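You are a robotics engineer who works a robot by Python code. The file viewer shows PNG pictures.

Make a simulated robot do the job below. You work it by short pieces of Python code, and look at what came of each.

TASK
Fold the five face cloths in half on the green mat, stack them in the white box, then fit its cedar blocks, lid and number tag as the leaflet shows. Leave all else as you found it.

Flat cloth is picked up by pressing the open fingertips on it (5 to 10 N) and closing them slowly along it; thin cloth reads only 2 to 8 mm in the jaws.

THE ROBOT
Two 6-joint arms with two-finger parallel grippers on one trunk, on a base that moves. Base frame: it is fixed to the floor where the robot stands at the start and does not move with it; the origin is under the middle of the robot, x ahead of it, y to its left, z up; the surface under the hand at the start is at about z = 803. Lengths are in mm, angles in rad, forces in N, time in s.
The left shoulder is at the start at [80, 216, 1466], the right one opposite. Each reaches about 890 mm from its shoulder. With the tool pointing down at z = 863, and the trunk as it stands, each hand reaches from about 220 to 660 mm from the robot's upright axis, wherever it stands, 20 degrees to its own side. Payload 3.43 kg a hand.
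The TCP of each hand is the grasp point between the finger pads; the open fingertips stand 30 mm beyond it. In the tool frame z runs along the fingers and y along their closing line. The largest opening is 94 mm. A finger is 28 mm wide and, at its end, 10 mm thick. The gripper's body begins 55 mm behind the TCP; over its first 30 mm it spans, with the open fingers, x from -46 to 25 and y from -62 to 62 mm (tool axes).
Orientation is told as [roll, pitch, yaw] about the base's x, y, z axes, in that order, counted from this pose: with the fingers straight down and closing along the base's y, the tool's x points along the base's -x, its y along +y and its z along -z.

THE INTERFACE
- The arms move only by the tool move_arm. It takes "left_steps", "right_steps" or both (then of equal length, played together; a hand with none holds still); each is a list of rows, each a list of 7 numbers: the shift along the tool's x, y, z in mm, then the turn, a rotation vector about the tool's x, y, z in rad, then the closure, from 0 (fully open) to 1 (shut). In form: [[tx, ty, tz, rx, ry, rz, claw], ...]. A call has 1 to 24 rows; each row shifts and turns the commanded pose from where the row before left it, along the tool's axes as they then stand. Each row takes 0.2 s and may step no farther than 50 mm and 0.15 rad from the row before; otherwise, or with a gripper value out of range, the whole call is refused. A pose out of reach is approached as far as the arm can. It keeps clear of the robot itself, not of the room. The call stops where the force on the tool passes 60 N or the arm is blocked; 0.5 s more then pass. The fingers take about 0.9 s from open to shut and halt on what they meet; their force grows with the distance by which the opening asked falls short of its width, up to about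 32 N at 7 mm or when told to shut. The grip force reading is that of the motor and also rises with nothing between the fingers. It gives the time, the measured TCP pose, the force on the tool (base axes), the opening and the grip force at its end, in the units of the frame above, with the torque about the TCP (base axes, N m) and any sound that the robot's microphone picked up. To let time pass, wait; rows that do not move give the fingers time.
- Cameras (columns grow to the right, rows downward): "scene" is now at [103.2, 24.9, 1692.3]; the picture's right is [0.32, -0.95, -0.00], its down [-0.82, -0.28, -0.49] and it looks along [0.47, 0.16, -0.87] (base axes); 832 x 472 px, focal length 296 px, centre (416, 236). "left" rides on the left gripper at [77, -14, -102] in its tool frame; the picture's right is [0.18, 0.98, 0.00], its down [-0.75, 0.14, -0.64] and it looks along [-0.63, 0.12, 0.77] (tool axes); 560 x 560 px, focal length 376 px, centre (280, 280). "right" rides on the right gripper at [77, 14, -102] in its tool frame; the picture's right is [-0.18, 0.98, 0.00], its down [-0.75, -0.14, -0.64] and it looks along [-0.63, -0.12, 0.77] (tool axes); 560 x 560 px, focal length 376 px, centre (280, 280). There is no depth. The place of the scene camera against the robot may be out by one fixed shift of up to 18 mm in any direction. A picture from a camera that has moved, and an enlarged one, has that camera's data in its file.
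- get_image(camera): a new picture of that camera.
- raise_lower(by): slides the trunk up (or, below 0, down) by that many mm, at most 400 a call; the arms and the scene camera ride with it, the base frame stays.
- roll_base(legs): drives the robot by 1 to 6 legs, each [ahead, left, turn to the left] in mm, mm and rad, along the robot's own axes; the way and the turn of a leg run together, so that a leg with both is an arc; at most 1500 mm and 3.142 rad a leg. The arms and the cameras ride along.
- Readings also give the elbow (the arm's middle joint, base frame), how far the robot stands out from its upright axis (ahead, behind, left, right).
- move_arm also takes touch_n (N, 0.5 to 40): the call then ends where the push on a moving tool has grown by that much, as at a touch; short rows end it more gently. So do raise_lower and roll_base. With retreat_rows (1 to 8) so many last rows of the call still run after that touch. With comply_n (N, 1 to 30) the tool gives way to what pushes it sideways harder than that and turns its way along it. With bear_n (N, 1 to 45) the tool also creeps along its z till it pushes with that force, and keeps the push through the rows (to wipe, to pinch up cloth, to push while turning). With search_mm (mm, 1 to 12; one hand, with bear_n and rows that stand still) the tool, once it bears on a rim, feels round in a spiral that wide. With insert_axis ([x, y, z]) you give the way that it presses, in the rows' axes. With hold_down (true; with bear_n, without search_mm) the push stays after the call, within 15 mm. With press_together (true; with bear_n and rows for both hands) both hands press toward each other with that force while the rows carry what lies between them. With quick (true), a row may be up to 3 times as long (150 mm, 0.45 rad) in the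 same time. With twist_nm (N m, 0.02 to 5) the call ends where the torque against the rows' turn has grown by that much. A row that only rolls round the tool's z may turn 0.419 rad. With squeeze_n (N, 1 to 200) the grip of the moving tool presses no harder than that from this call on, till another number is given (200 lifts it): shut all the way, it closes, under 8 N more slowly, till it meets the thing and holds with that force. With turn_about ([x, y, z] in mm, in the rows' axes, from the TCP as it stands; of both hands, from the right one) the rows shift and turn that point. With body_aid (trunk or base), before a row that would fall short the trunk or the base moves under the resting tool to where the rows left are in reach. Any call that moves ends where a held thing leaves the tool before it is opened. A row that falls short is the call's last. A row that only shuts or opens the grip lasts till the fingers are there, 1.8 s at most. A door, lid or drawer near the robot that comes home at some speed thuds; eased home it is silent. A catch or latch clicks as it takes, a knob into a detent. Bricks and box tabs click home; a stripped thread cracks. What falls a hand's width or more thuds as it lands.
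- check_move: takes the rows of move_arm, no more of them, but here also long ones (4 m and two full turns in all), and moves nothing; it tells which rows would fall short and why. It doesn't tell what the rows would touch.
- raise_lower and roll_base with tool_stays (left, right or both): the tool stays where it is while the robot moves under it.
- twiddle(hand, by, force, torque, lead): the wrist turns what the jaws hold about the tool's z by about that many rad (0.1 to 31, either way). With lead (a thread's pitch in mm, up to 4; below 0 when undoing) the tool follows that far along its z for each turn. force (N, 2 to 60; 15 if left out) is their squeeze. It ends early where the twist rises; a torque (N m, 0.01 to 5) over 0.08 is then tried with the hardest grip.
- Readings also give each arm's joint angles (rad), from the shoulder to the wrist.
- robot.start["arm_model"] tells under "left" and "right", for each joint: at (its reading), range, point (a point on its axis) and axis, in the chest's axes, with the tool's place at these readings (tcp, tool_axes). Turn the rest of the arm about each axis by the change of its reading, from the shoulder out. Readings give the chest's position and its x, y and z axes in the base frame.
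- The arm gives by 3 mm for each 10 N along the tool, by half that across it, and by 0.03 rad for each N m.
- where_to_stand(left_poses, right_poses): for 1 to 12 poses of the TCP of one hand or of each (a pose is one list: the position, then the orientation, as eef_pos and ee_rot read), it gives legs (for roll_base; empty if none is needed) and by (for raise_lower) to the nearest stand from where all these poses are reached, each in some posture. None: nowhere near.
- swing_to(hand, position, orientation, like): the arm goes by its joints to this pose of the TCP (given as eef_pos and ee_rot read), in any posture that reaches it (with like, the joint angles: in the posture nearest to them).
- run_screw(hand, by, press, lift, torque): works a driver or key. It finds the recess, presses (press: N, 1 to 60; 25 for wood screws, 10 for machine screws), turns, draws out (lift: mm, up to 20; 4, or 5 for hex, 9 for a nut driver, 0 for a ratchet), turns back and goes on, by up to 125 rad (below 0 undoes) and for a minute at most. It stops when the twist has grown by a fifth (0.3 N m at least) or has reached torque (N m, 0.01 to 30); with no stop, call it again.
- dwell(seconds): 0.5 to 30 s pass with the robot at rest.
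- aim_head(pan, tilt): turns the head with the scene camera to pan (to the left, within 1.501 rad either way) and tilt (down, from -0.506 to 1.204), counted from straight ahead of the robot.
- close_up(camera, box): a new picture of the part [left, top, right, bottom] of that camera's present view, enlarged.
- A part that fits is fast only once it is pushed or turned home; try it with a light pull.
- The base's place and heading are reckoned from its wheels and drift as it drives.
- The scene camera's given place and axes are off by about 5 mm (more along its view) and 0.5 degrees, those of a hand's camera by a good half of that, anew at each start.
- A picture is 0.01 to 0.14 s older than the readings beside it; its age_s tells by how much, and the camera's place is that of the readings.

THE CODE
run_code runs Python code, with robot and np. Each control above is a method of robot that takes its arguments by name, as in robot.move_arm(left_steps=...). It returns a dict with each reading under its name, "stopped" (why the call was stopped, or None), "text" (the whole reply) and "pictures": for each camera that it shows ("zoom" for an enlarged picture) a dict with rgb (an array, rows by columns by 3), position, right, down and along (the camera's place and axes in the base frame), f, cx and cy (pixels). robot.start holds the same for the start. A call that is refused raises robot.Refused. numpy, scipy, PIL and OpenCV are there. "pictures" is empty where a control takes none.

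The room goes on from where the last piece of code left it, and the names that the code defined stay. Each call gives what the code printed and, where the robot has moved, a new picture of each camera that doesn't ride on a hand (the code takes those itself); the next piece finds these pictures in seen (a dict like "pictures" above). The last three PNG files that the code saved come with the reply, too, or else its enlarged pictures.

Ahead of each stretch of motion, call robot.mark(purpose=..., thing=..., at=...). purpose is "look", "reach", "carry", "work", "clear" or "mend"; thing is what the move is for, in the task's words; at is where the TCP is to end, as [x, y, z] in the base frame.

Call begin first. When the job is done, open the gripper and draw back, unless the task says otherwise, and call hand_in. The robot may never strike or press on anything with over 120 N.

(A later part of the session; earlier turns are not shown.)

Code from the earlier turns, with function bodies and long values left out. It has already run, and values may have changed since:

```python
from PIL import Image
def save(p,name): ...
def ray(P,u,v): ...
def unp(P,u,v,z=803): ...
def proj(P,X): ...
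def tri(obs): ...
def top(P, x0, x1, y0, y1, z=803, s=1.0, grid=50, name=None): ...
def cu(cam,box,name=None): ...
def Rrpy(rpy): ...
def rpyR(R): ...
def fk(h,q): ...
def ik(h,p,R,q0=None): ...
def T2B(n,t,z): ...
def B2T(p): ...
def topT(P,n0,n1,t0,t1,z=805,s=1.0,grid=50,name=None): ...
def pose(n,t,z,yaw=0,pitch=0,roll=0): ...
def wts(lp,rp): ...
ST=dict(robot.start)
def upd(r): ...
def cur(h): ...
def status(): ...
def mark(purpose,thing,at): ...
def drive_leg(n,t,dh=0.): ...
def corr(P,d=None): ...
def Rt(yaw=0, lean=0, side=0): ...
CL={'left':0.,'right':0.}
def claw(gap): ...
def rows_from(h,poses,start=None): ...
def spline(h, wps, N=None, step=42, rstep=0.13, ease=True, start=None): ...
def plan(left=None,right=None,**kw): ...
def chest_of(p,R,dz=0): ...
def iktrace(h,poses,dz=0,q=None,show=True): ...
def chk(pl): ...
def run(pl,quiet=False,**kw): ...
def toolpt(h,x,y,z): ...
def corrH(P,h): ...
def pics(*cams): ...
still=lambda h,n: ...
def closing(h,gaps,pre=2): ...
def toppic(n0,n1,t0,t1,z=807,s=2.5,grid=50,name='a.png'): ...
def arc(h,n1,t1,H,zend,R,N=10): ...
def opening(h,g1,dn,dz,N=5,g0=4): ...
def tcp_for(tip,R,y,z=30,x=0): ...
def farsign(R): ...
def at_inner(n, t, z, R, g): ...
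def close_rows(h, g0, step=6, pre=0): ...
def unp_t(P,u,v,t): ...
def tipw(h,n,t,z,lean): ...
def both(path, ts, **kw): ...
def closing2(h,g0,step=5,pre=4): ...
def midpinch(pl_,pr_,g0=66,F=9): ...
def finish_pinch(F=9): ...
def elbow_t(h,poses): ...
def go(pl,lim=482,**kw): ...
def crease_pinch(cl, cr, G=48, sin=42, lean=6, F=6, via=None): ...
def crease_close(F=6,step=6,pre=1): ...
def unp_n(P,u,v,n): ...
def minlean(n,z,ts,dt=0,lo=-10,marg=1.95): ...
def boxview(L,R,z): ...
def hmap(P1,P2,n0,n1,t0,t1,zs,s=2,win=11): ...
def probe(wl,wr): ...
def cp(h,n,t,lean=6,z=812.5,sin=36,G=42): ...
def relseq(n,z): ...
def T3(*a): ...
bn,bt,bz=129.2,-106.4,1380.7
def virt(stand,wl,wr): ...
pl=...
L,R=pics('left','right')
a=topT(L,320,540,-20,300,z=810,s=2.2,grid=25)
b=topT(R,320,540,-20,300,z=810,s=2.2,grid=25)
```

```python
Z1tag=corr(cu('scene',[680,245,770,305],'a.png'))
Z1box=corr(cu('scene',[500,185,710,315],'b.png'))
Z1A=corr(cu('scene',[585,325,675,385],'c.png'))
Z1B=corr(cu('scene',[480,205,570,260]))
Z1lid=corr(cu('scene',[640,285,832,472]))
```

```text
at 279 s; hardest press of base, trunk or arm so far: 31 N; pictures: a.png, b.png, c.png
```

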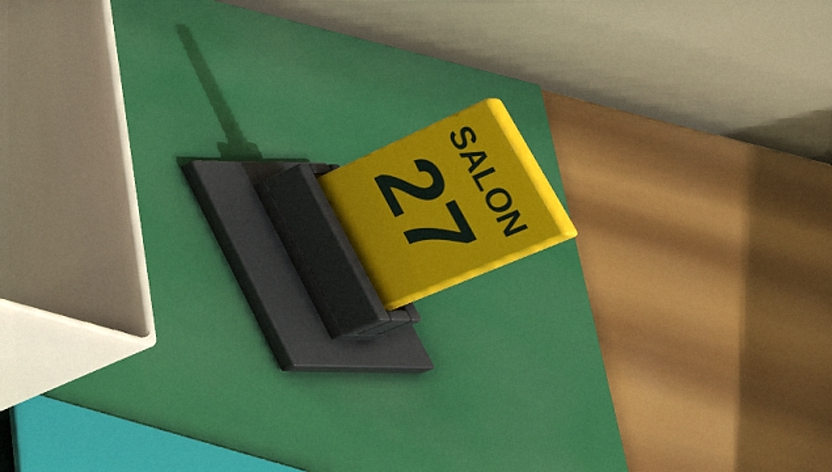

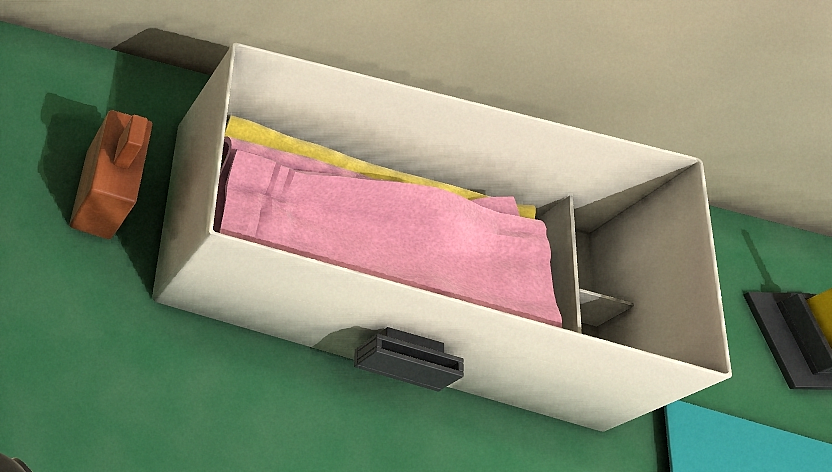

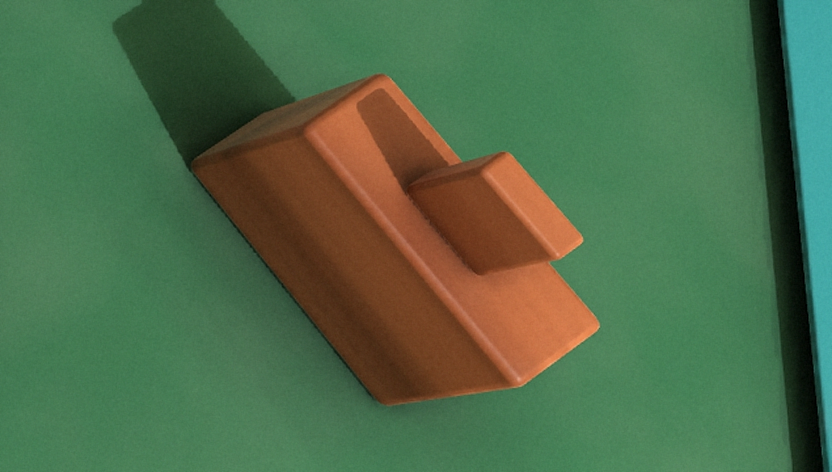

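```python
Zc=corr(cu('scene',[535,208,595,252],'a.png'))
topT(Z1box,620,830,-400,-70,850,2.6,25,'b.png');
```

```text
at 279 s; hardest press of base, trunk or arm so far: 31 N; pictures: a.png, b.png
```

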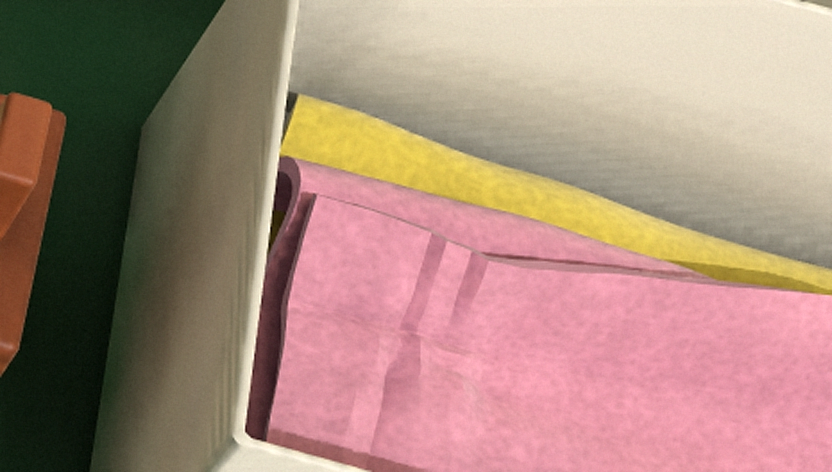

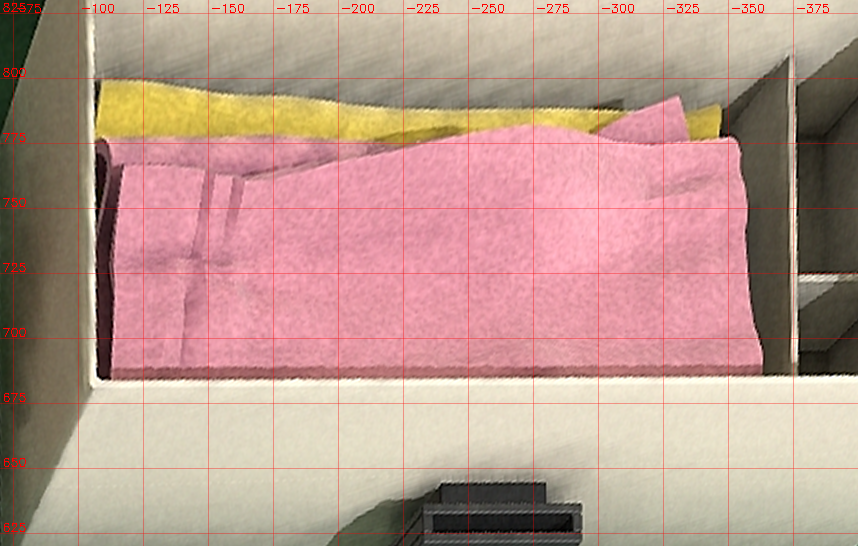

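```python
def crease_close2(F=6,step=5,extra=12):
    rows={}
    for h in('left','right'):
        g0=max(ST['left_finger_gap'],ST['right_finger_gap']); s=farsign(cur(h)[1]); gs=list(np.arange(g0-step,5,-step))+[0,0,0]
        prev=g0; sh=[0]
        for g in gs[:-1]:
            ge=max(g,9); sh.append(max(prev-ge,0)/2); prev=min(prev,ge)
        sh=np.array(sh); sh[:4]+=extra/4
        rows[h+'_steps']=[[0,0,0,0,0,0,claw(g0)]]+[[0,float(s*d) if d else .02,0,0,0,0,claw(g)] for g,d in zip(gs,sh)]
    r=upd(robot.move_arm(**rows,bear_n=F))
    if r['stopped'] and 'held thing' in r['stopped']:
        print(r['stopped']); return crease_close(F,step,3)
    CL.update(left=1.,right=1.); status()
mark('reach','purple face cloth',(385,224,838))
crease_pinch((364,224),(362,56),G=36,sin=28,lean=8)
crease_close2()
zl=cu('left',[130,40,450,360],'a.png'); zr=cu('right',[120,40,440,360],'b.png')
```

```text
left [369.9 223.7 837.5] [-8.2  0.1 89.9] F [0.5 2.5 3.3] gap 35.2 gf 0.6 q [-0.51 -0.49  0.    2.17 -0.07 -1.55  2.08]
right [368.1  56.3 836.5] [-8.2  0.1 90.2] F [ 1.1 -1.9  6.9] gap 37.8 gf 0.0 q [-0.84 -0.33  0.    2.06 -0.11 -1.63 -0.75]
t 280.8 base [101.1  98.3] -0.0 chest z 1380.8 stopped None
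left [394.2 223.7 842. ] [-7.6  0.1 89.9] F [-5.   0.2  5.4] gap 6.6 gf 24.3 q [-0.44 -0.42  0.    2.14 -0.05 -1.6   2.01]
right [393.   56.5 838.4] [-8.   0.  90.5] F [-3.2  0.4  5.6] gap 8.8 gf 25.8 q [-0.76 -0.28  0.    2.03 -0.09 -1.64 -0.83]
t 283.2 base [101.1  98.3] -0.0 chest z 1380.7 stopped None
at 283 s; hardest press of base, trunk or arm so far: 31 N; pictures: scene, a.png, b.png
```

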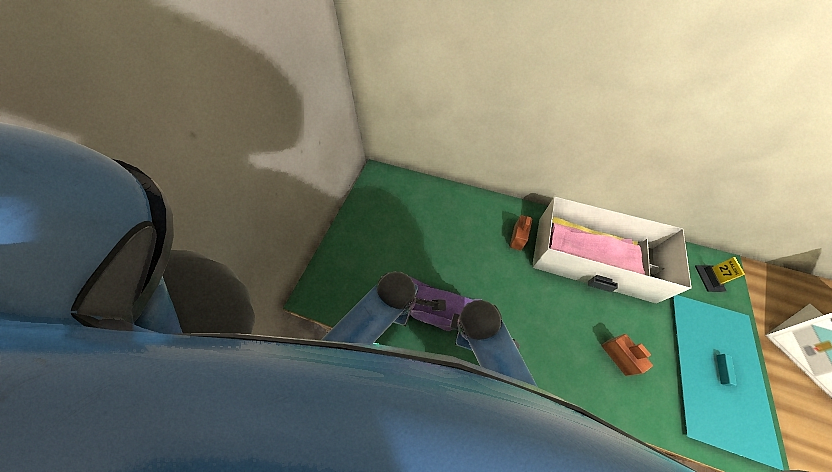

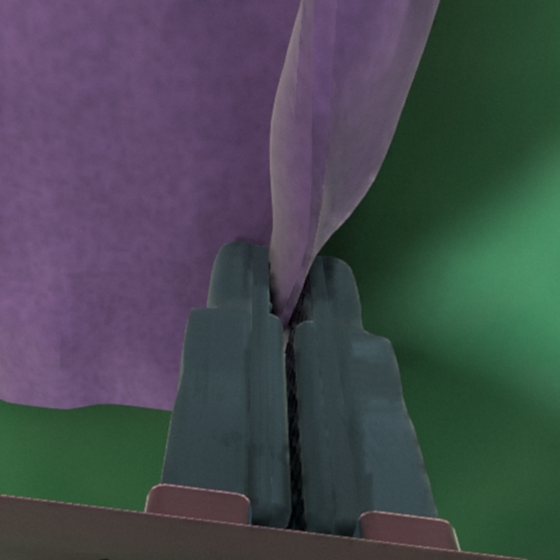

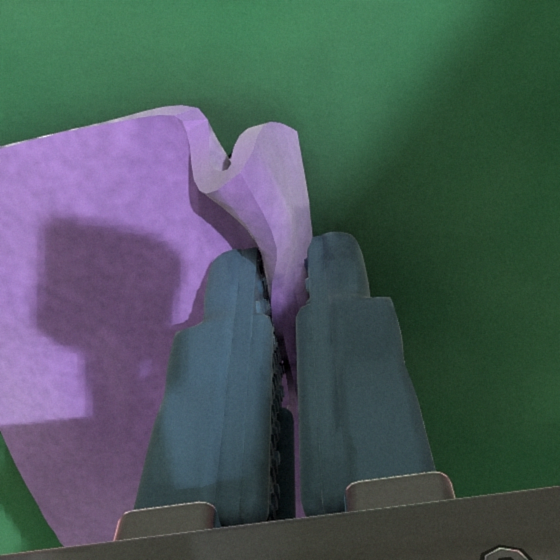

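```python
mark('carry','purple face cloth',(695,-147,890))
ts=(-147,-314.5)
W=[(415,865,369),(470,950,340),(550,1025,250)]
W=[(n,z,minlean(n,z,ts,dt,lo=8)+1,dt) for n,z,dt in W]; print(W)
go(both(W,ts,step=26,rstep=.08)); status()
zl=corrH(cu('left',[100,0,500,400],'a.png'),'left'); zr=corrH(cu('right',[120,0,440,320],'b.png'),'right'); Zs=corr(cu('scene',[450,205,600,305],'c.png'))
```

```text
[(415, 865, 9, 369), (470, 950, 19, 340), (550, 1025, 31, 250)]
left [ 536.1  102.9 1049.3] [-31.   -0.1  90.3] F [-0.3  0.8  1.4] gap 5.3 gf 20.7 q [-0.7   0.11  0.    2.26 -0.37 -1.92  2.08]
right [ 535.7  -65.2 1048.1] [-31.    0.3  89.8] F [ 2.   2.6 -1.5] gap 7.5 gf 20.7 q [-0.22 -0.07  0.    2.47 -0.12 -1.86 -1.42]
t 286.4 base [101.1  98.3] -0.0 chest z 1380.7 stopped None
at 288 s; hardest press of base, trunk or arm so far: 31 N; pictures: scene, a.png, b.png, c.png
```

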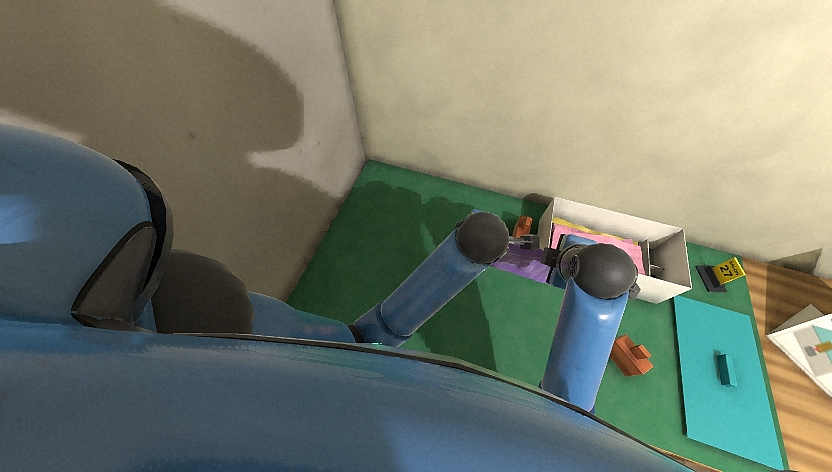

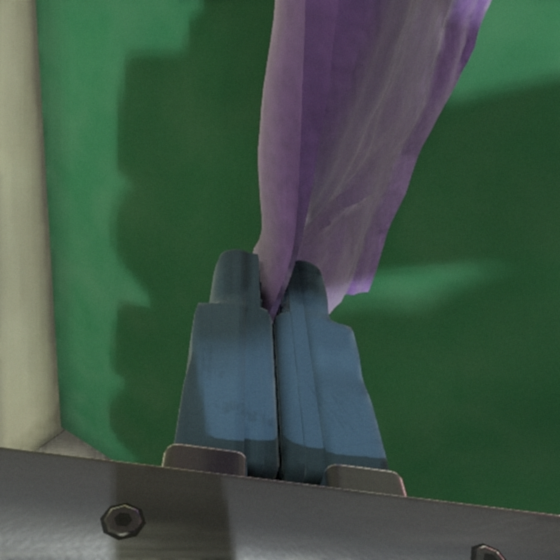

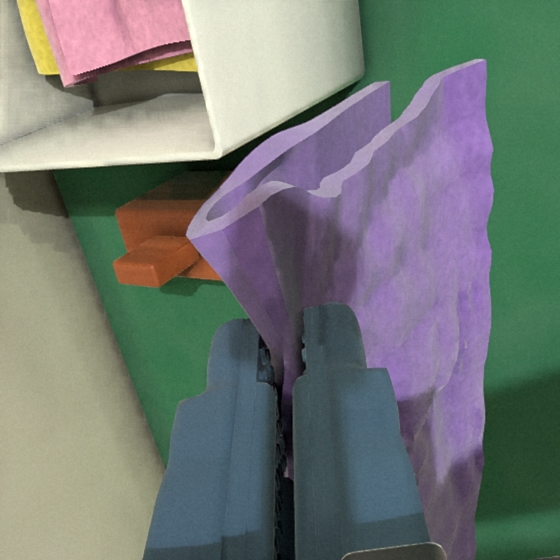

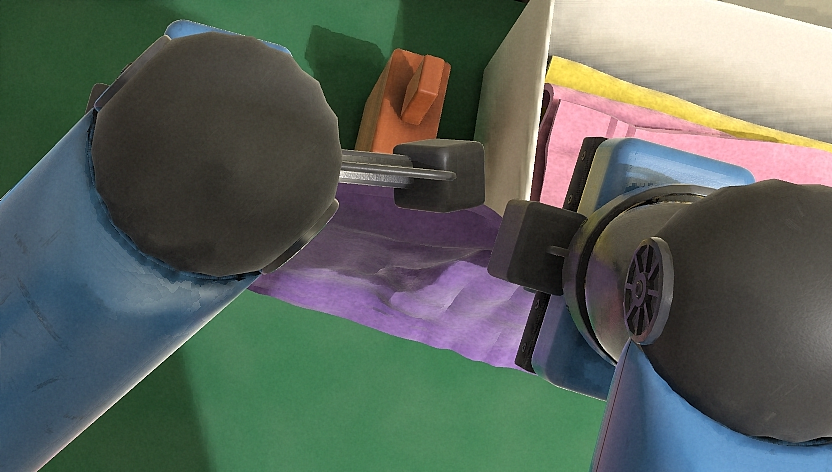

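```python
for t in(-88,-98,-108):
    print(t,'far',unp_t(zr,388,82,t),'near',unp_t(zr,485,60,t),'crease',unp_t(zr,188,236,t))
for u,v in[(250,290),(330,315),(420,343),(515,368)]:
    print((u,v),[(z,B2T(unp(Zs,u,v,z))[:2].round().tolist(),proj(zr,unp(Zs,u,v,z)).round().tolist(),proj(zl,unp(Zs,u,v,z)).round().tolist()) for z in(890,910,930)])
```

```text
-88 far [614.59 -88.   824.03] near [579.85 -88.   800.17] crease [595.62 -88.   996.29]
-98 far [588.44 -98.   881.02] near [560.17 -98.   861.61] crease [ 573.01  -98.   1021.21]
-108 far [ 562.29 -108.    938.01] near [ 540.49 -108.    923.04] crease [ 550.39 -108.   1046.13]
(250, 290) [(890, [555.0, 45.0], [474.0, 438.0], [450.0, 65.0]), (910, [545.0, 48.0], [482.0, 473.0], [461.0, 81.0]), (930, [534.0, 50.0], [491.0, 511.0], [473.0, 100.0])]
(330, 315) [(890, [554.0, 1.0], [475.0, 352.0], [506.0, -81.0]), (910, [544.0, 4.0], [484.0, 387.0], [521.0, -70.0]), (930, [534.0, 8.0], [494.0, 428.0], [540.0, -58.0])]
(420, 343) [(890, [554.0, -48.0], [476.0, 233.0], [591.0, -304.0]), (910, [544.0, -43.0], [486.0, 270.0], [615.0, -307.0]), (930, [534.0, -38.0], [497.0, 312.0], [646.0, -311.0])]
(515, 368) [(890, [556.0, -99.0], [470.0, 76.0], [711.0, -652.0]), (910, [546.0, -92.0], [481.0, 113.0], [754.0, -688.0]), (930, [536.0, -86.0], [494.0, 155.0], [809.0, -734.0])]
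at 288 s; hardest press of base, trunk or arm so far: 31 N; pictures: none, as the robot has not moved
```

```python
b0=np.array([101.1,98.3,1380.7])
def ikv(h,stand,p,R):
    d=np.array(stand,float)-b0
    q0=np.array([-0.3,0.3,0,1.6,0,-1.7,1.8]) if h=='left' else np.array([0,0.3,0,1.6,0,-1.7,0.])
    best=None
    for q7 in(-1.6,0,1.6):
        q0[6]=q7
        q,e=ik(h,*chest_of(np.array(p,float)-d,R),q0.copy())
        if best is None or e<best[1]-.01: best=(q,e)
    return best
print({h:[ (j['range']) for j in robot.start['arm_model'][h]['joints']] if 'joints' in robot.start['arm_model'][h] else robot.start['arm_model'][h] for h in('left','right')})
tests=[('left','B pick',(715,-24,890),Rt(90)),('left','B over far',(766,-400,1020),Rt(90)),('left','B in far',(766,-400,893),Rt(90)),
       ('right','B pick',(715,-24,890),Rt(90)),('right','B over far',(766,-400,1020),Rt(90)),
       ('right','A pick',(465,-325,890),Rt(135)),('right','A over near',(679,-400,1020),Rt(90)),('right','A in',(679,-400,893),Rt(90)),
       ('right','lid pick',(508,-552,845),Rt(0)),('right','lid over',(722,-251,1000),Rt(90)),('right','tag pick',(760,-565,905),Rt(20)),('right','tag lift',(760,-565,960),Rt(20)),('right','tag over',(616,-253,970),Rt(90)),
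       ('left','lay',(700,-147,890),Rt(90)),('right','lay',(700,-315,890),Rt(90))]
for stand in[(130,-230,1381),(130,-230,1440),(130,-180,1440),(130,-230,1480)]:
    print(stand)
    for h,nm,p,R in tests:
        q,e=ikv(h,stand,p,R); print('  ',h,nm,'err %.1f'%e,q.round(2))
```

```text
{'left': {'at': [-0.10105, 0.35029, 0.0, 1.54113, 0.00017, -1.89124, 0.10053], 'range': [[-1.8675, 1.8675], [-1.15192, 2.16421], [0.0, 0.0], [0.03491, 2.56563], [-2.86234, 2.86234], [-2.00713, 2.00713], [-3.00197, 3.00197]], 'point': [[79.7, 215.7, 102.1], [79.7, 215.7, 0.2], [116.9, 211.9, -101.9], [238.1, 199.6, -327.5], [345.7, 188.7, -330.5], [549.5, 168.0, -262.4], [549.6, 168.0, -332.4]], 'axis': [[-0.0002, 0.0, 1.0], [-0.1009, -0.9949, 0.0], [0.0, 0.0, 0.0], [-0.1009, -0.9949, 0.0], [-0.9441, 0.0957, -0.3154], [-0.1009, -0.9949, 0.0001], [-0.0005, 0.0002, 1.0]], 'slides': [False, False, False, False, False, False, False], 'tcp': [549.6, 168.0, -467.4], 'tool_axes': [[-1.0, 0.0006, -0.0005], [0.0006, 1.0, -0.0002], [0.0005, -0.0002, -1.0]]}, 'right': {'at': [0.06231, -0.07261, 0.0, 2.05722, 0.00419, -1.98409, -0.06091], 'range': [[-1.8675, 1.8675], [-1.15192, 2.16421], [0.0, 0.0], [0.03491, 2.56563], [-2.86234, 2.86234], [-2.00713, 2.00713], [-3.00197, 3.00197]], 'point': [[79.7, -215.6, 102.1], [79.7, -215.6, 0.2], [71.9, -215.1, -108.2], [90.4, -216.3, -363.9], [198.1, -223.0, -356.9], [395.4, -235.3, -270.1], [395.5, -235.1, -340.1]], 'axis': [[0.0002, 0.0, -1.0], [-0.0623, -0.9981, 0.0], [0.0, 0.0, 0.0], [-0.0623, -0.9981, 0.0], [0.9137, -0.057, 0.4023], [-0.0606, -0.9982, -0.0038], [0.001, 0.0038, -1.0]], 'slides': [False, False, False, False, False, False, False], 'tcp': [395.6, -234.5, -475.1], 'tool_axes': [[-1.0, -0.0002, -0.001], [-0.0002, 1.0, 0.0038], [0.001, 0.0038, -1.0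]]}}
(130, -230, 1381)
   left B pick err 0.0 [-0.02  0.43  0.    1.34 -0.   -1.77  1.59]
   left B over far err 6.5 [-0.61  1.24  0.    0.22 -0.   -1.43  2.18]
   left B in far err 35.7 [-0.61  1.06  0.    0.22 -0.   -1.16  2.18]
   right B pick err 24.7 [-0.7   1.05  0.    0.22  0.   -1.18 -0.87]
   right B over far err 2.5 [-0.08  0.67  0.    1.34  0.   -2.01 -1.49]
   right A pick err 0.0 [-0.45 -0.18  0.    2.11  0.   -1.93 -1.91]
   right A over near err 38.1 [-0.1   0.37  0.    1.79  0.   -2.01 -1.47]
   right A in err 0.0 [-0.1   0.34  0.    1.5   0.   -1.83 -1.47]
   right lid pick err 0.0 [ 0.34 -0.11  0.    1.9   0.   -1.79 -0.34]
   right lid over err 0.0 [-0.37  0.63  0.    1.36  0.   -1.99 -1.21]
   right tag pick err 0.0 [ 0.21  0.63  0.    1.06  0.   -1.69 -0.56]
   right tag lift err 0.0 [ 0.21  0.64  0.    1.21  0.   -1.85 -0.56]
   right tag over err 15.7 [-0.45  0.3   0.    1.76  0.   -2.01 -1.13]
   left lay err 0.0 [-0.26  0.44  0.    1.33 -0.   -1.77  1.83]
   right lay err 0.0 [-0.26  0.44  0.    1.33  0.   -1.77 -1.31]
(130, -230, 1440)
   left B pick err 0.0 [-0.02  0.43  0.    1.15 -0.   -1.59  1.59]
   left B over far err 17.9 [-0.61  1.15  0.    0.22 -0.   -1.31  2.18]
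   left B in far err 55.4 [-0.61  0.97  0.    0.22 -0.   -1.02  2.18]
   right B pick err 44.7 [-0.7   0.96  0.    0.22  0.   -1.04 -0.87]
   right B over far err 0.0 [-0.08  0.63  0.    1.24  0.   -1.86 -1.49]
   right A pick err 0.0 [-0.45 -0.2   0.    1.95  0.   -1.74 -1.91]
   right A over near err 4.6 [-0.1   0.37  0.    1.65  0.   -2.01 -1.47]
   right A in err 0.0 [-0.1   0.33  0.    1.33  0.   -1.65 -1.47]
   right lid pick err 0.0 [ 0.34 -0.11  0.    1.72  0.   -1.61 -0.34]
   right lid over err 0.0 [-0.37  0.59  0.    1.25  0.   -1.83 -1.21]
   right tag pick err 0.0 [ 0.21  0.65  0.    0.83  0.   -1.48 -0.56]
   right tag lift err 0.0 [ 0.21  0.63  0.    1.05  0.   -1.68 -0.56]
   right tag over err 0.0 [-0.45  0.29  0.    1.63  0.   -1.91 -1.13]
   left lay err 0.0 [-0.26  0.44  0.    1.14 -0.   -1.58  1.83]
   right lay err 0.0 [-0.26  0.44  0.    1.14  0.   -1.58 -1.31]
(130, -180, 1440)
   left B pick err 0.0 [-0.12  0.45  0.    1.13 -0.   -1.58  1.69]
   left B over far err 38.5 [-0.66  1.16  0.    0.22 -0.   -1.25  2.24]
   left B in far err 76.0 [-0.66  0.98  0.    0.22 -0.   -0.97  2.24]
   right B pick err 23.9 [-0.64  0.95  0.    0.22  0.   -1.09 -0.93]
   right B over far err 0.0 [ 0.01  0.62  0.    1.25  0.   -1.87 -1.58]
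   right A pick err 0.0 [-0.28 -0.25  0.    1.99  0.   -1.73 -2.08]
   right A over near err 5.3 [ 0.01  0.37  0.    1.66  0.   -2.01 -1.58]
   right A in err 0.0 [ 0.01  0.32  0.    1.34  0.   -1.66 -1.58]
   right lid pick err 0.0 [ 0.48 -0.06  0.    1.66  0.   -1.6  -0.48]
   right lid over err 0.0 [-0.28  0.54  0.    1.33  0.   -1.87 -1.29]
   right tag pick err 0.0 [ 0.3   0.71  0.    0.72  0.   -1.43 -0.65]
   right tag lift err 0.0 [ 0.3   0.67  0.    0.96  0.   -1.64 -0.65]
   right tag over err 0.0 [-0.34  0.23  0.    1.7   0.   -1.94 -1.23]
   left lay err 0.0 [-0.36  0.5   0.    1.05 -0.   -1.55  1.93]
   right lay err 0.0 [-0.17  0.41  0.    1.19  0.   -1.6  -1.41]
(130, -230, 1480)
   left B pick err 0.0 [-0.02  0.46  0.    0.99 -0.   -1.44  1.59]
   left B over far err 27.7 [-0.61  1.1   0.    0.22 -0.   -1.22  2.18]
   left B in far err 71.2 [-0.61  0.92  0.    0.22 -0.   -0.93  2.18]
   right B pick err 60.6 [-0.7   0.91  0.    0.22  0.   -0.94 -0.87]
   right B over far err 0.0 [-0.08  0.61  0.    1.14  0.   -1.75 -1.49]
   right A pick err 0.0 [-0.45 -0.2   0.    1.82  0.   -1.62 -1.91]
   right A over near err 0.0 [-0.1   0.35  0.    1.56  0.   -1.92 -1.47]
   right A in err 0.0 [-0.1   0.34  0.    1.18  0.   -1.52 -1.47]
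   right lid pick err 0.0 [ 0.34 -0.09  0.    1.57  0.   -1.48 -0.34]
   right lid over err 0.0 [-0.37  0.57  0.    1.14  0.   -1.71 -1.21]
   right tag pick err 0.0 [ 0.21  0.72  0.    0.58  0.   -1.3  -0.56]
   right tag lift err 0.0 [ 0.21  0.64  0.    0.9   0.   -1.54 -0.56]
   right tag over err 0.0 [-0.45  0.27  0.    1.53  0.   -1.8  -1.13]
   left lay err 0.0 [-0.26  0.47  0.    0.97 -0.   -1.44  1.83]
   right lay err 0.0 [-0.26  0.47  0.    0.97  0.   -1.44 -1.31]
at 288 s; hardest press of base, trunk or arm so far: 31 N; pictures: none, as the robot has not moved
```

```python
upd(robot.roll_base(legs=[drive_leg(134,-106)])); status()
Z2tag=corr(cu('scene',[610,230,690,290],'a.png'))
Z2box=corr(cu('scene',[430,170,640,305],'b.png'))
```

```text
left [ 569.5  -98.9 1048.5] [-31.3  -0.3  90.3] F [0.2 1.1 0.2] gap 5.3 gf 20.3 q [-0.71  0.11  0.    2.26 -0.37 -1.91  2.08]
right [ 569.5 -267.6 1048.4] [-31.    0.2  89.8] F [ 2.   2.4 -1.6] gap 7.7 gf 21.7 q [-0.22 -0.07  0.    2.47 -0.12 -1.86 -1.42]
t 290.4 base [ 134.1 -103.3] 0.003 chest z 1380.7 stopped None
at 291 s; hardest press of base, trunk or arm so far: 31 N; pictures: scene, a.png, b.png
```

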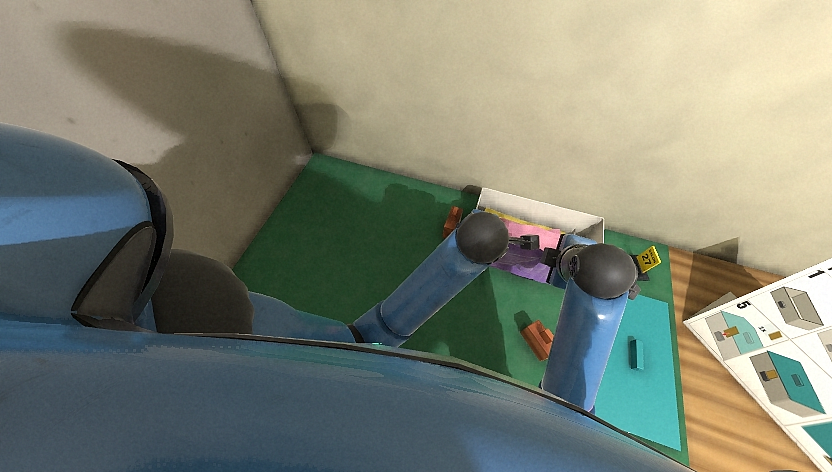

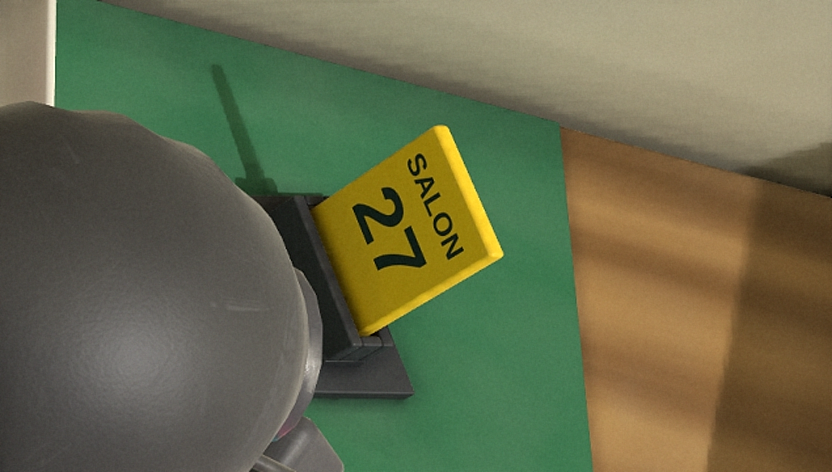

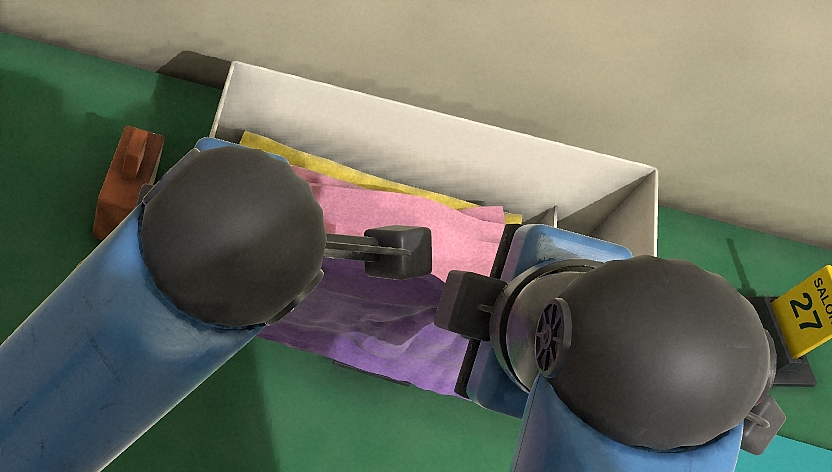

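```python
for u,v in[(233,62),(656,169)]: print(B2T(unp(Z2box,u,v,924)).round(1))
for u,v in[(233,44),(701,159),(731,376),(212,234)]: print('Z1',B2T(unp(Z1box,u,v,924)).round(1))
ts=(-147,-314.5)
W=[(630,1052,8),(700,1050,0),(755,1028,0),(790,994,0)]
W=[(n,z,minlean(n,z,ts,dt,lo=4)+1,dt) for n,z,dt in W]; print(W)
go(both(W,ts,step=30,rstep=.08)); status()
zl=corrH(cu('left',[100,0,500,400],'a.png'),'left'); zr=corrH(cu('right',[120,0,440,320],'b.png'),'right'); Zs=corr(cu('scene',[465,145,605,245],'c.png'))
```

```text
[808.5 -80.6 924. ]
[ 811.4 -415.3  924. ]
Z1 [808.4 -80.6 924. ]
Z1 [ 812.5 -416.7  924. ]
Z1 [ 637.2 -418.8  924. ]
Z1 [633.2 -84.  924. ]
[(630, 1052, 33, 8), (700, 1050, 29, 0), (755, 1028, 21, 0), (790, 994, 7, 0)]
left [ 786.3 -145.9 1024.5] [-7.   0.  90.1] F [-0.8  0.9  0.7] gap 5.3 gf 20.5 q [-0.44  0.82  0.    1.08 -0.05 -1.79  2.  ]
right [ 786.7 -314.2 1023.3] [-7.1  0.  90. ] F [ 1.6  2.6 -0.8] gap 7.7 gf 21.5 q [-0.01  0.64  0.    1.41 -0.   -1.93 -1.56]
t 294.1 base [ 134. -103.] 0.003 chest z 1380.7 stopped None
at 295 s; hardest press of base, trunk or arm so far: 31 N; pictures: scene, a.png, b.png, c.png
```

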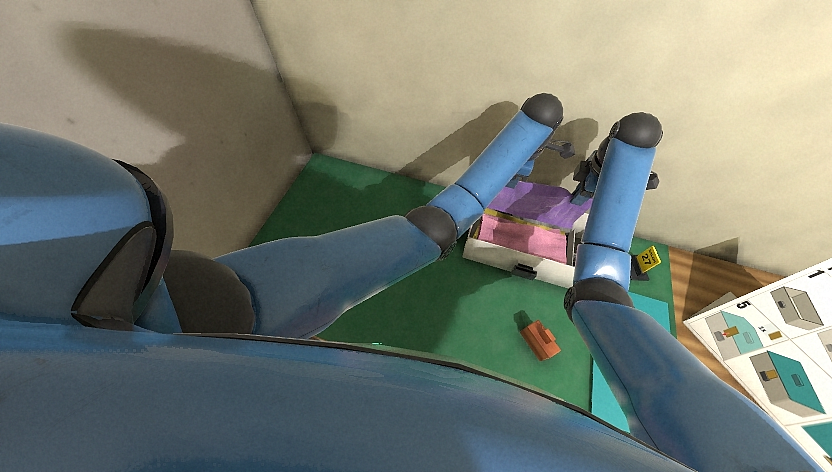

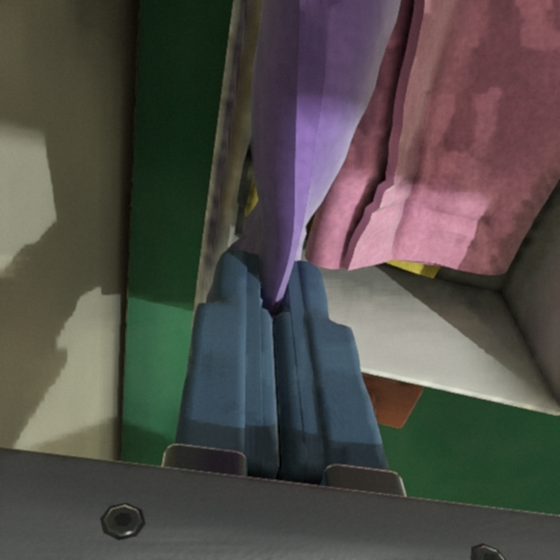

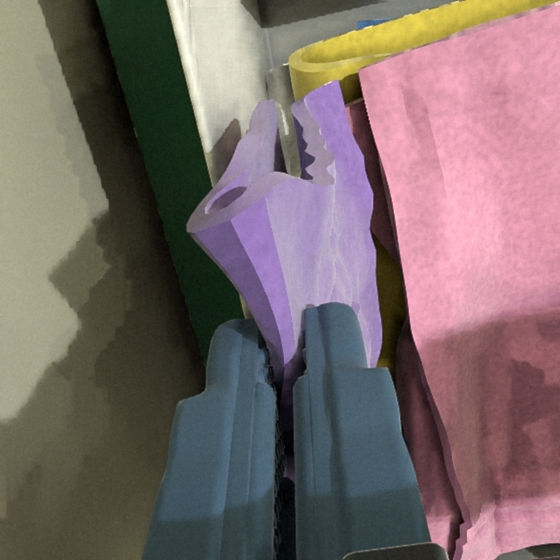

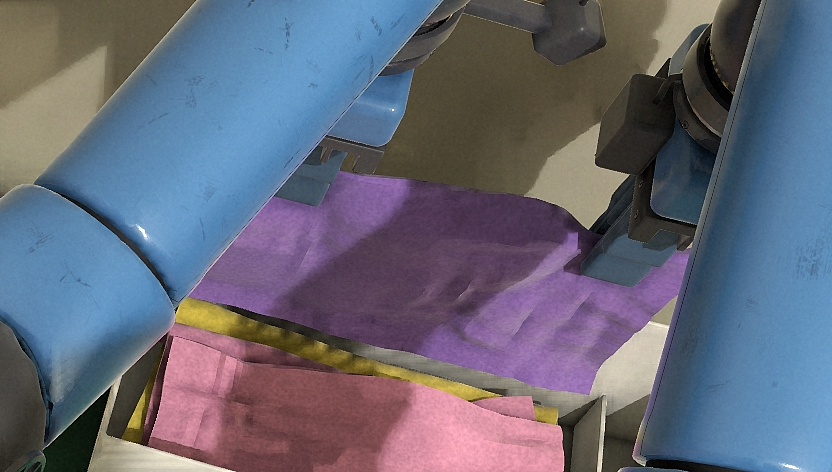

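```python
X,e=tri([(Zs,590,394),(zr,338,82)]); print(B2T(X),e)
for u,v in[(190,297),(260,313),(340,338),(420,357),(500,378),(590,394)]: print([unp_n(Zs,u,v,n).round().tolist() for n in(780,790,800)])
for t in(-350,-356): print('far',unp_t(zr,268,101,t))
for u,v in[(374,200),(380,300),(378,360)]: print([B2T(unp(zr,u,v,z)).round().tolist() for z in(880,900)])
```

```text
[ 782.03 -353.03  881.68] [array([1.3, 1.3]), array([-1.6,  3.4])]
[[780.0, -110.0, 875.0], [790.0, -111.0, 862.0], [800.0, -112.0, 848.0]]
[[780.0, -154.0, 878.0], [790.0, -156.0, 865.0], [800.0, -157.0, 851.0]]
[[780.0, -205.0, 874.0], [790.0, -207.0, 861.0], [800.0, -210.0, 848.0]]
[[780.0, -253.0, 877.0], [790.0, -257.0, 864.0], [800.0, -260.0, 851.0]]
[[780.0, -301.0, 877.0], [790.0, -305.0, 864.0], [800.0, -309.0, 851.0]]
[[780.0, -351.0, 885.0], [790.0, -356.0, 872.0], [800.0, -361.0, 859.0]]
far [ 806.9  -350.    866.81]
far [ 800.52 -356.    904.16]
[[774.0, -316.0, 880.0], [773.0, -322.0, 900.0]]
[[775.0, -279.0, 880.0], [774.0, -288.0, 900.0]]
[[778.0, -253.0, 880.0], [777.0, -264.0, 900.0]]
at 295 s; hardest press of base, trunk or arm so far: 31 N; pictures: none, as the robot has not moved
```

```python
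path=[(791,974,6),(772,958,5),(750,935,4),(722,900,3),(692,874,2)]
pl=plan(left=[tipw('left',n,-147,z,l) for n,z,l in path],right=[tipw('right',n,-314.5,z-8,l) for n,z,l in path],step=14)
print(len(pl['left'])); go(pl); status()
L,R=pics('left','right'); boxview(L,R,856)
```

```text
13
left [ 691.1 -146.7  903.4] [-2.1 -0.1 89.8] F [-0.1  0.6  0.6] gap 5.3 gf 20.4 q [-0.5   0.53  0.    1.22 -0.02 -1.72  2.07]
right [ 690.5 -314.9  897.3] [-2.1  0.3 90.2] F [2.5 2.5 0.1] gap 7.9 gf 22.6 q [-0.01  0.33  0.    1.52 -0.   -1.82 -1.56]
t 299.0 base [ 134. -103.] 0.003 chest z 1380.7 stopped None
at 299 s; hardest press of base, trunk or arm so far: 31 N; pictures: scene, left.png, right.png, a.png
```

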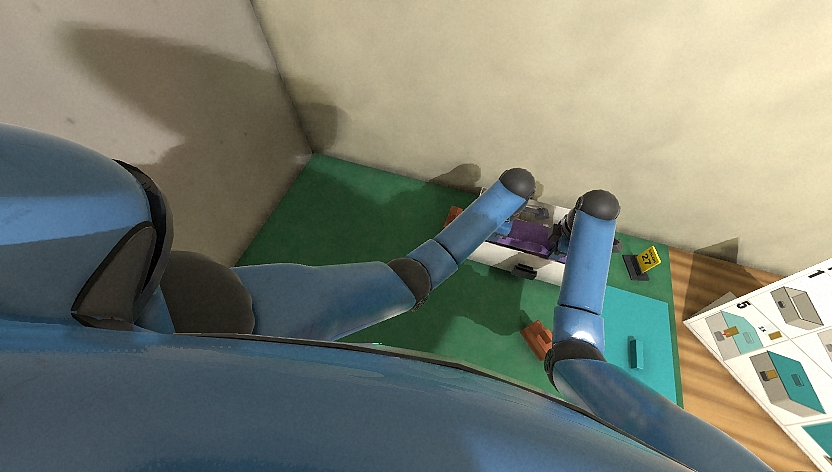

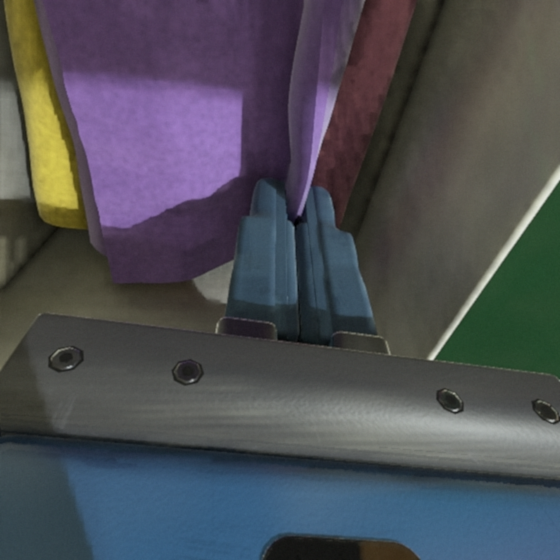

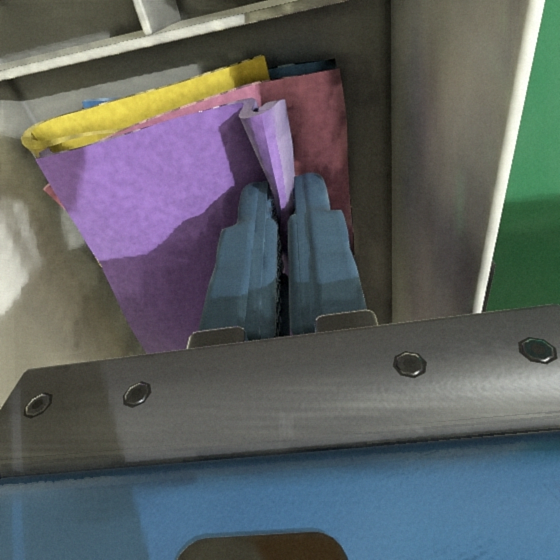

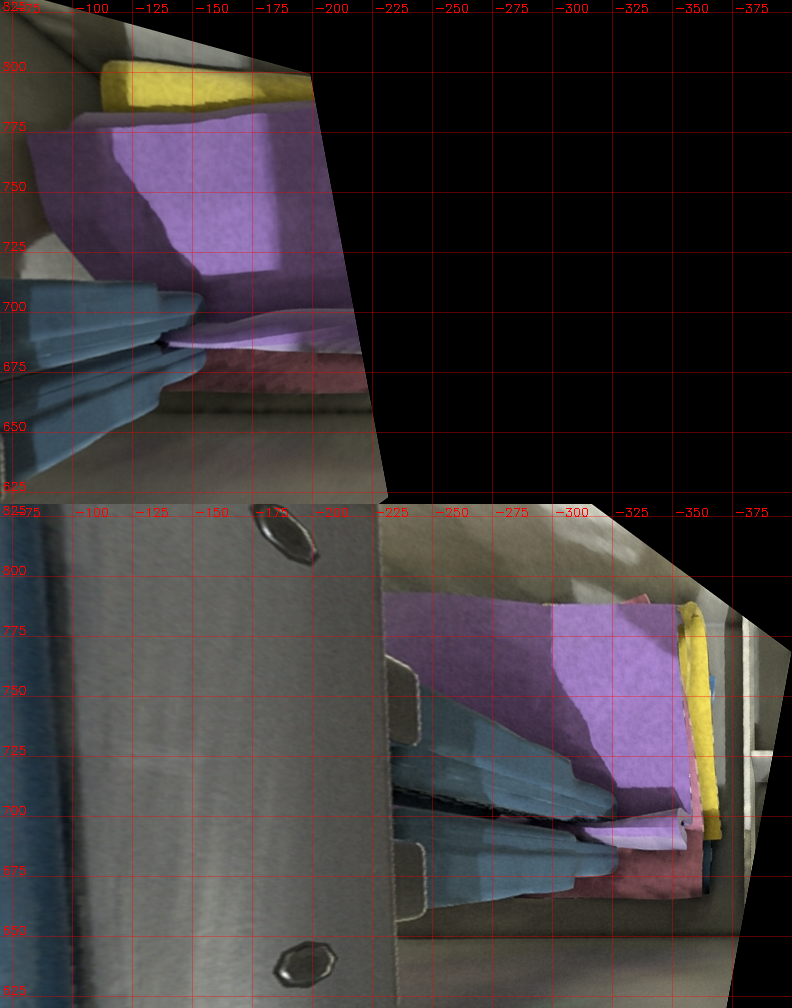

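```python
zr=corrH(cu('right',[10,60,310,260],'a.png'),'right'); zl=corrH(cu('left',[20,120,260,320],'b.png'),'left'); Zs=corr(cu('scene',[480,195,580,265],'c.png'))
```

```text
at 299 s; hardest press of base, trunk or arm so far: 31 N; pictures: a.png, b.png, c.png
```

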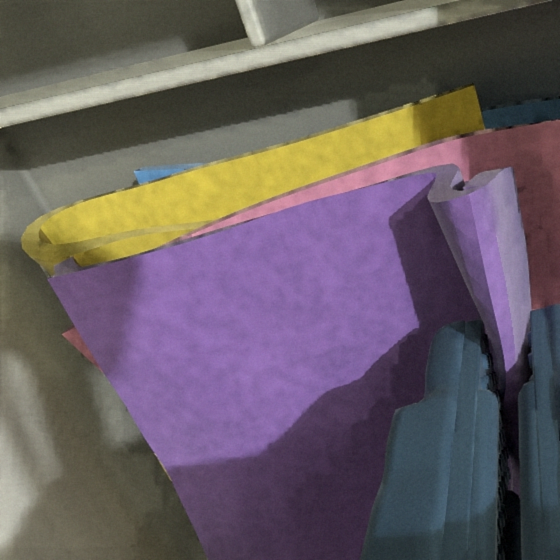

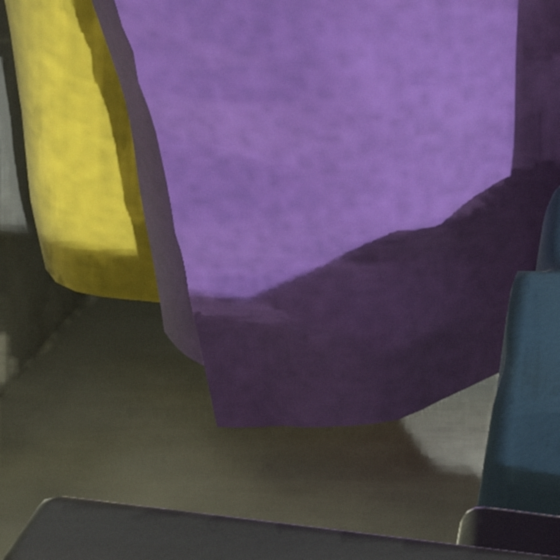

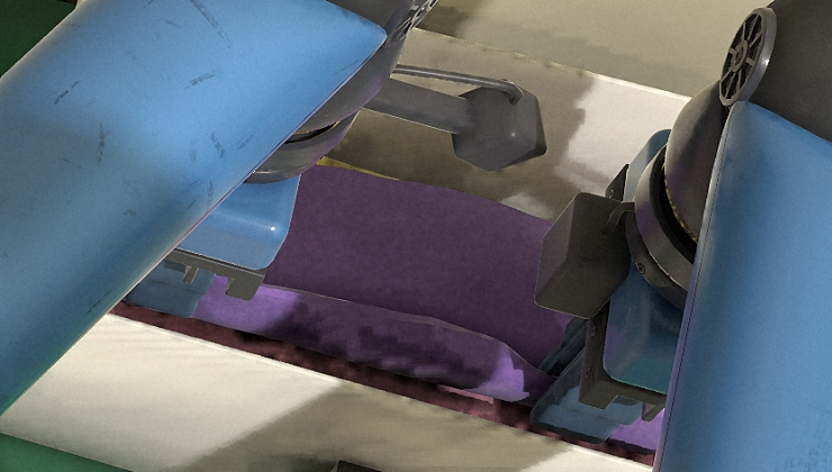

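```python
def relseq(n,z):
    return [(n+3,z+4,0,None),(n,z,0,None),(n,z,0,16),(n-2,z+1,0,30),(n-4,z+4,0,40),(n-5,z+14,1,40),(n-3,z+36,3,40),(690,918,8,44),(696,940,13,48),(698,962,17,48)]
TS={'left':-146.7,'right':-314.9}
N0={'left':(685,863),'right':(684,856)}
pl={h:[(*tipw(h,n,TS[h],z,l),1. if g is None else claw(g)) for n,z,l,g in relseq(*N0[h])] for h in TS}
mark('clear','purple face cloth',(690,-146,990))
go(pl); status()
L,R=pics('left','right'); boxview(L,R,860)
```

```text
left [ 688.8 -146.8  991.2] [-16.8   0.3  90.1] F [-0.3  0.7  1.5] gap 48.4 gf 0.1 q [-0.56  0.45  0.    1.61 -0.15 -1.81  2.08]
right [ 689.1 -315.   990.8] [-16.8  -0.2  89.9] F [ 1.7  2.  -2. ] gap 48.2 gf 0.0 q [-0.01  0.26  0.    1.9   0.   -1.87 -1.56]
t 307.2 base [ 134. -103.] 0.003 chest z 1380.7 stopped None
at 307 s; hardest press of base, trunk or arm so far: 31 N; pictures: scene, left.png, right.png, a.png
```

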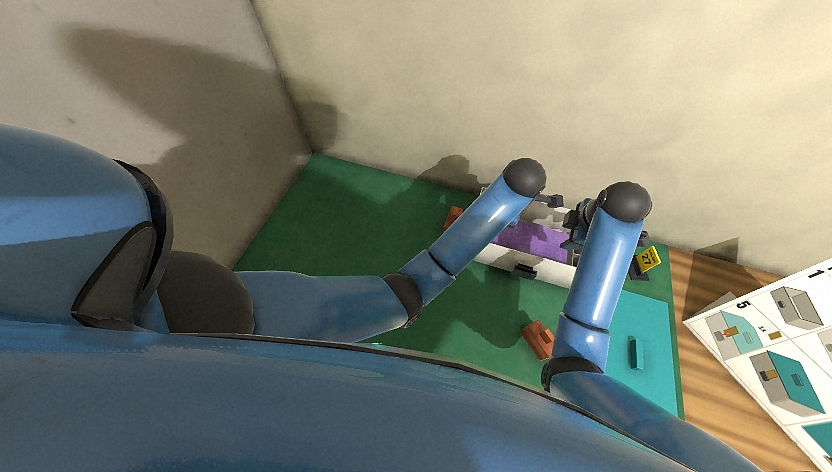

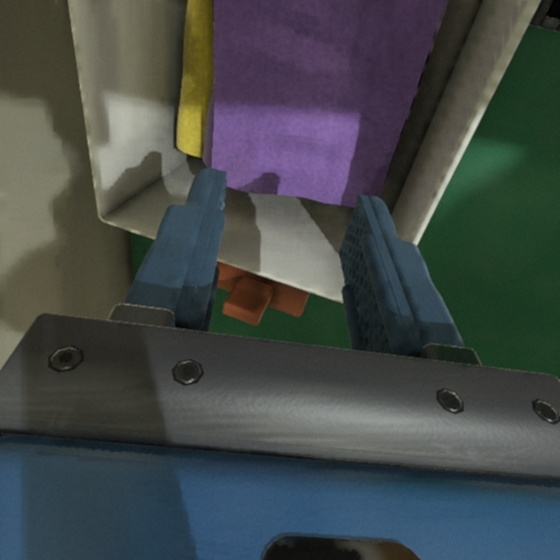

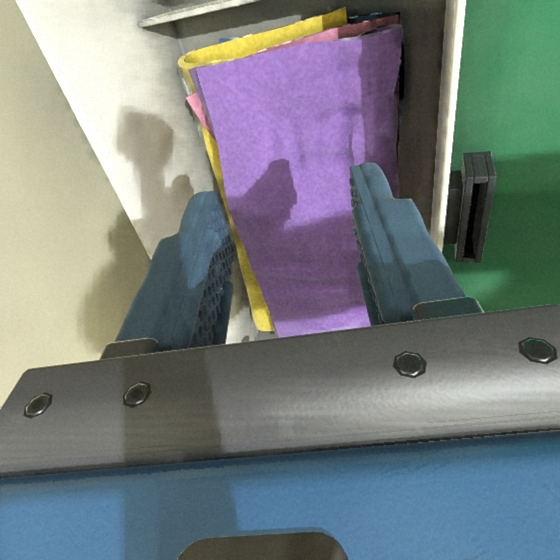

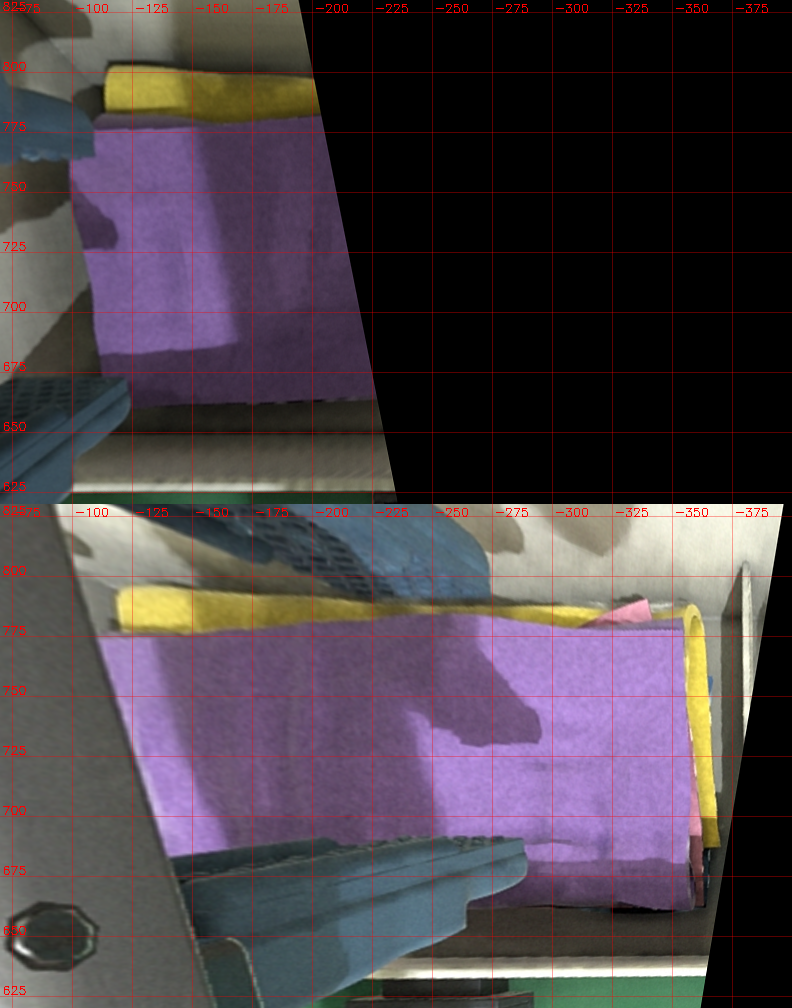

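```python
Lq,Rq=L,R
Z3A=corr(cu('scene',[500,312,580,368],'a.png'))
Zh2=corrH(cu('right',[415,130,555,290]),'right')
Zs2=corr(cu('scene',[490,240,570,300]))
ZlB=corrH(cu('left',[200,240,330,350],'b.png'),'left')
Zf=corrH(cu('right',[320,140,520,340],'c.png'),'right')
```

```text
at 307 s; hardest press of base, trunk or arm so far: 31 N; pictures: a.png, b.png, c.png
```

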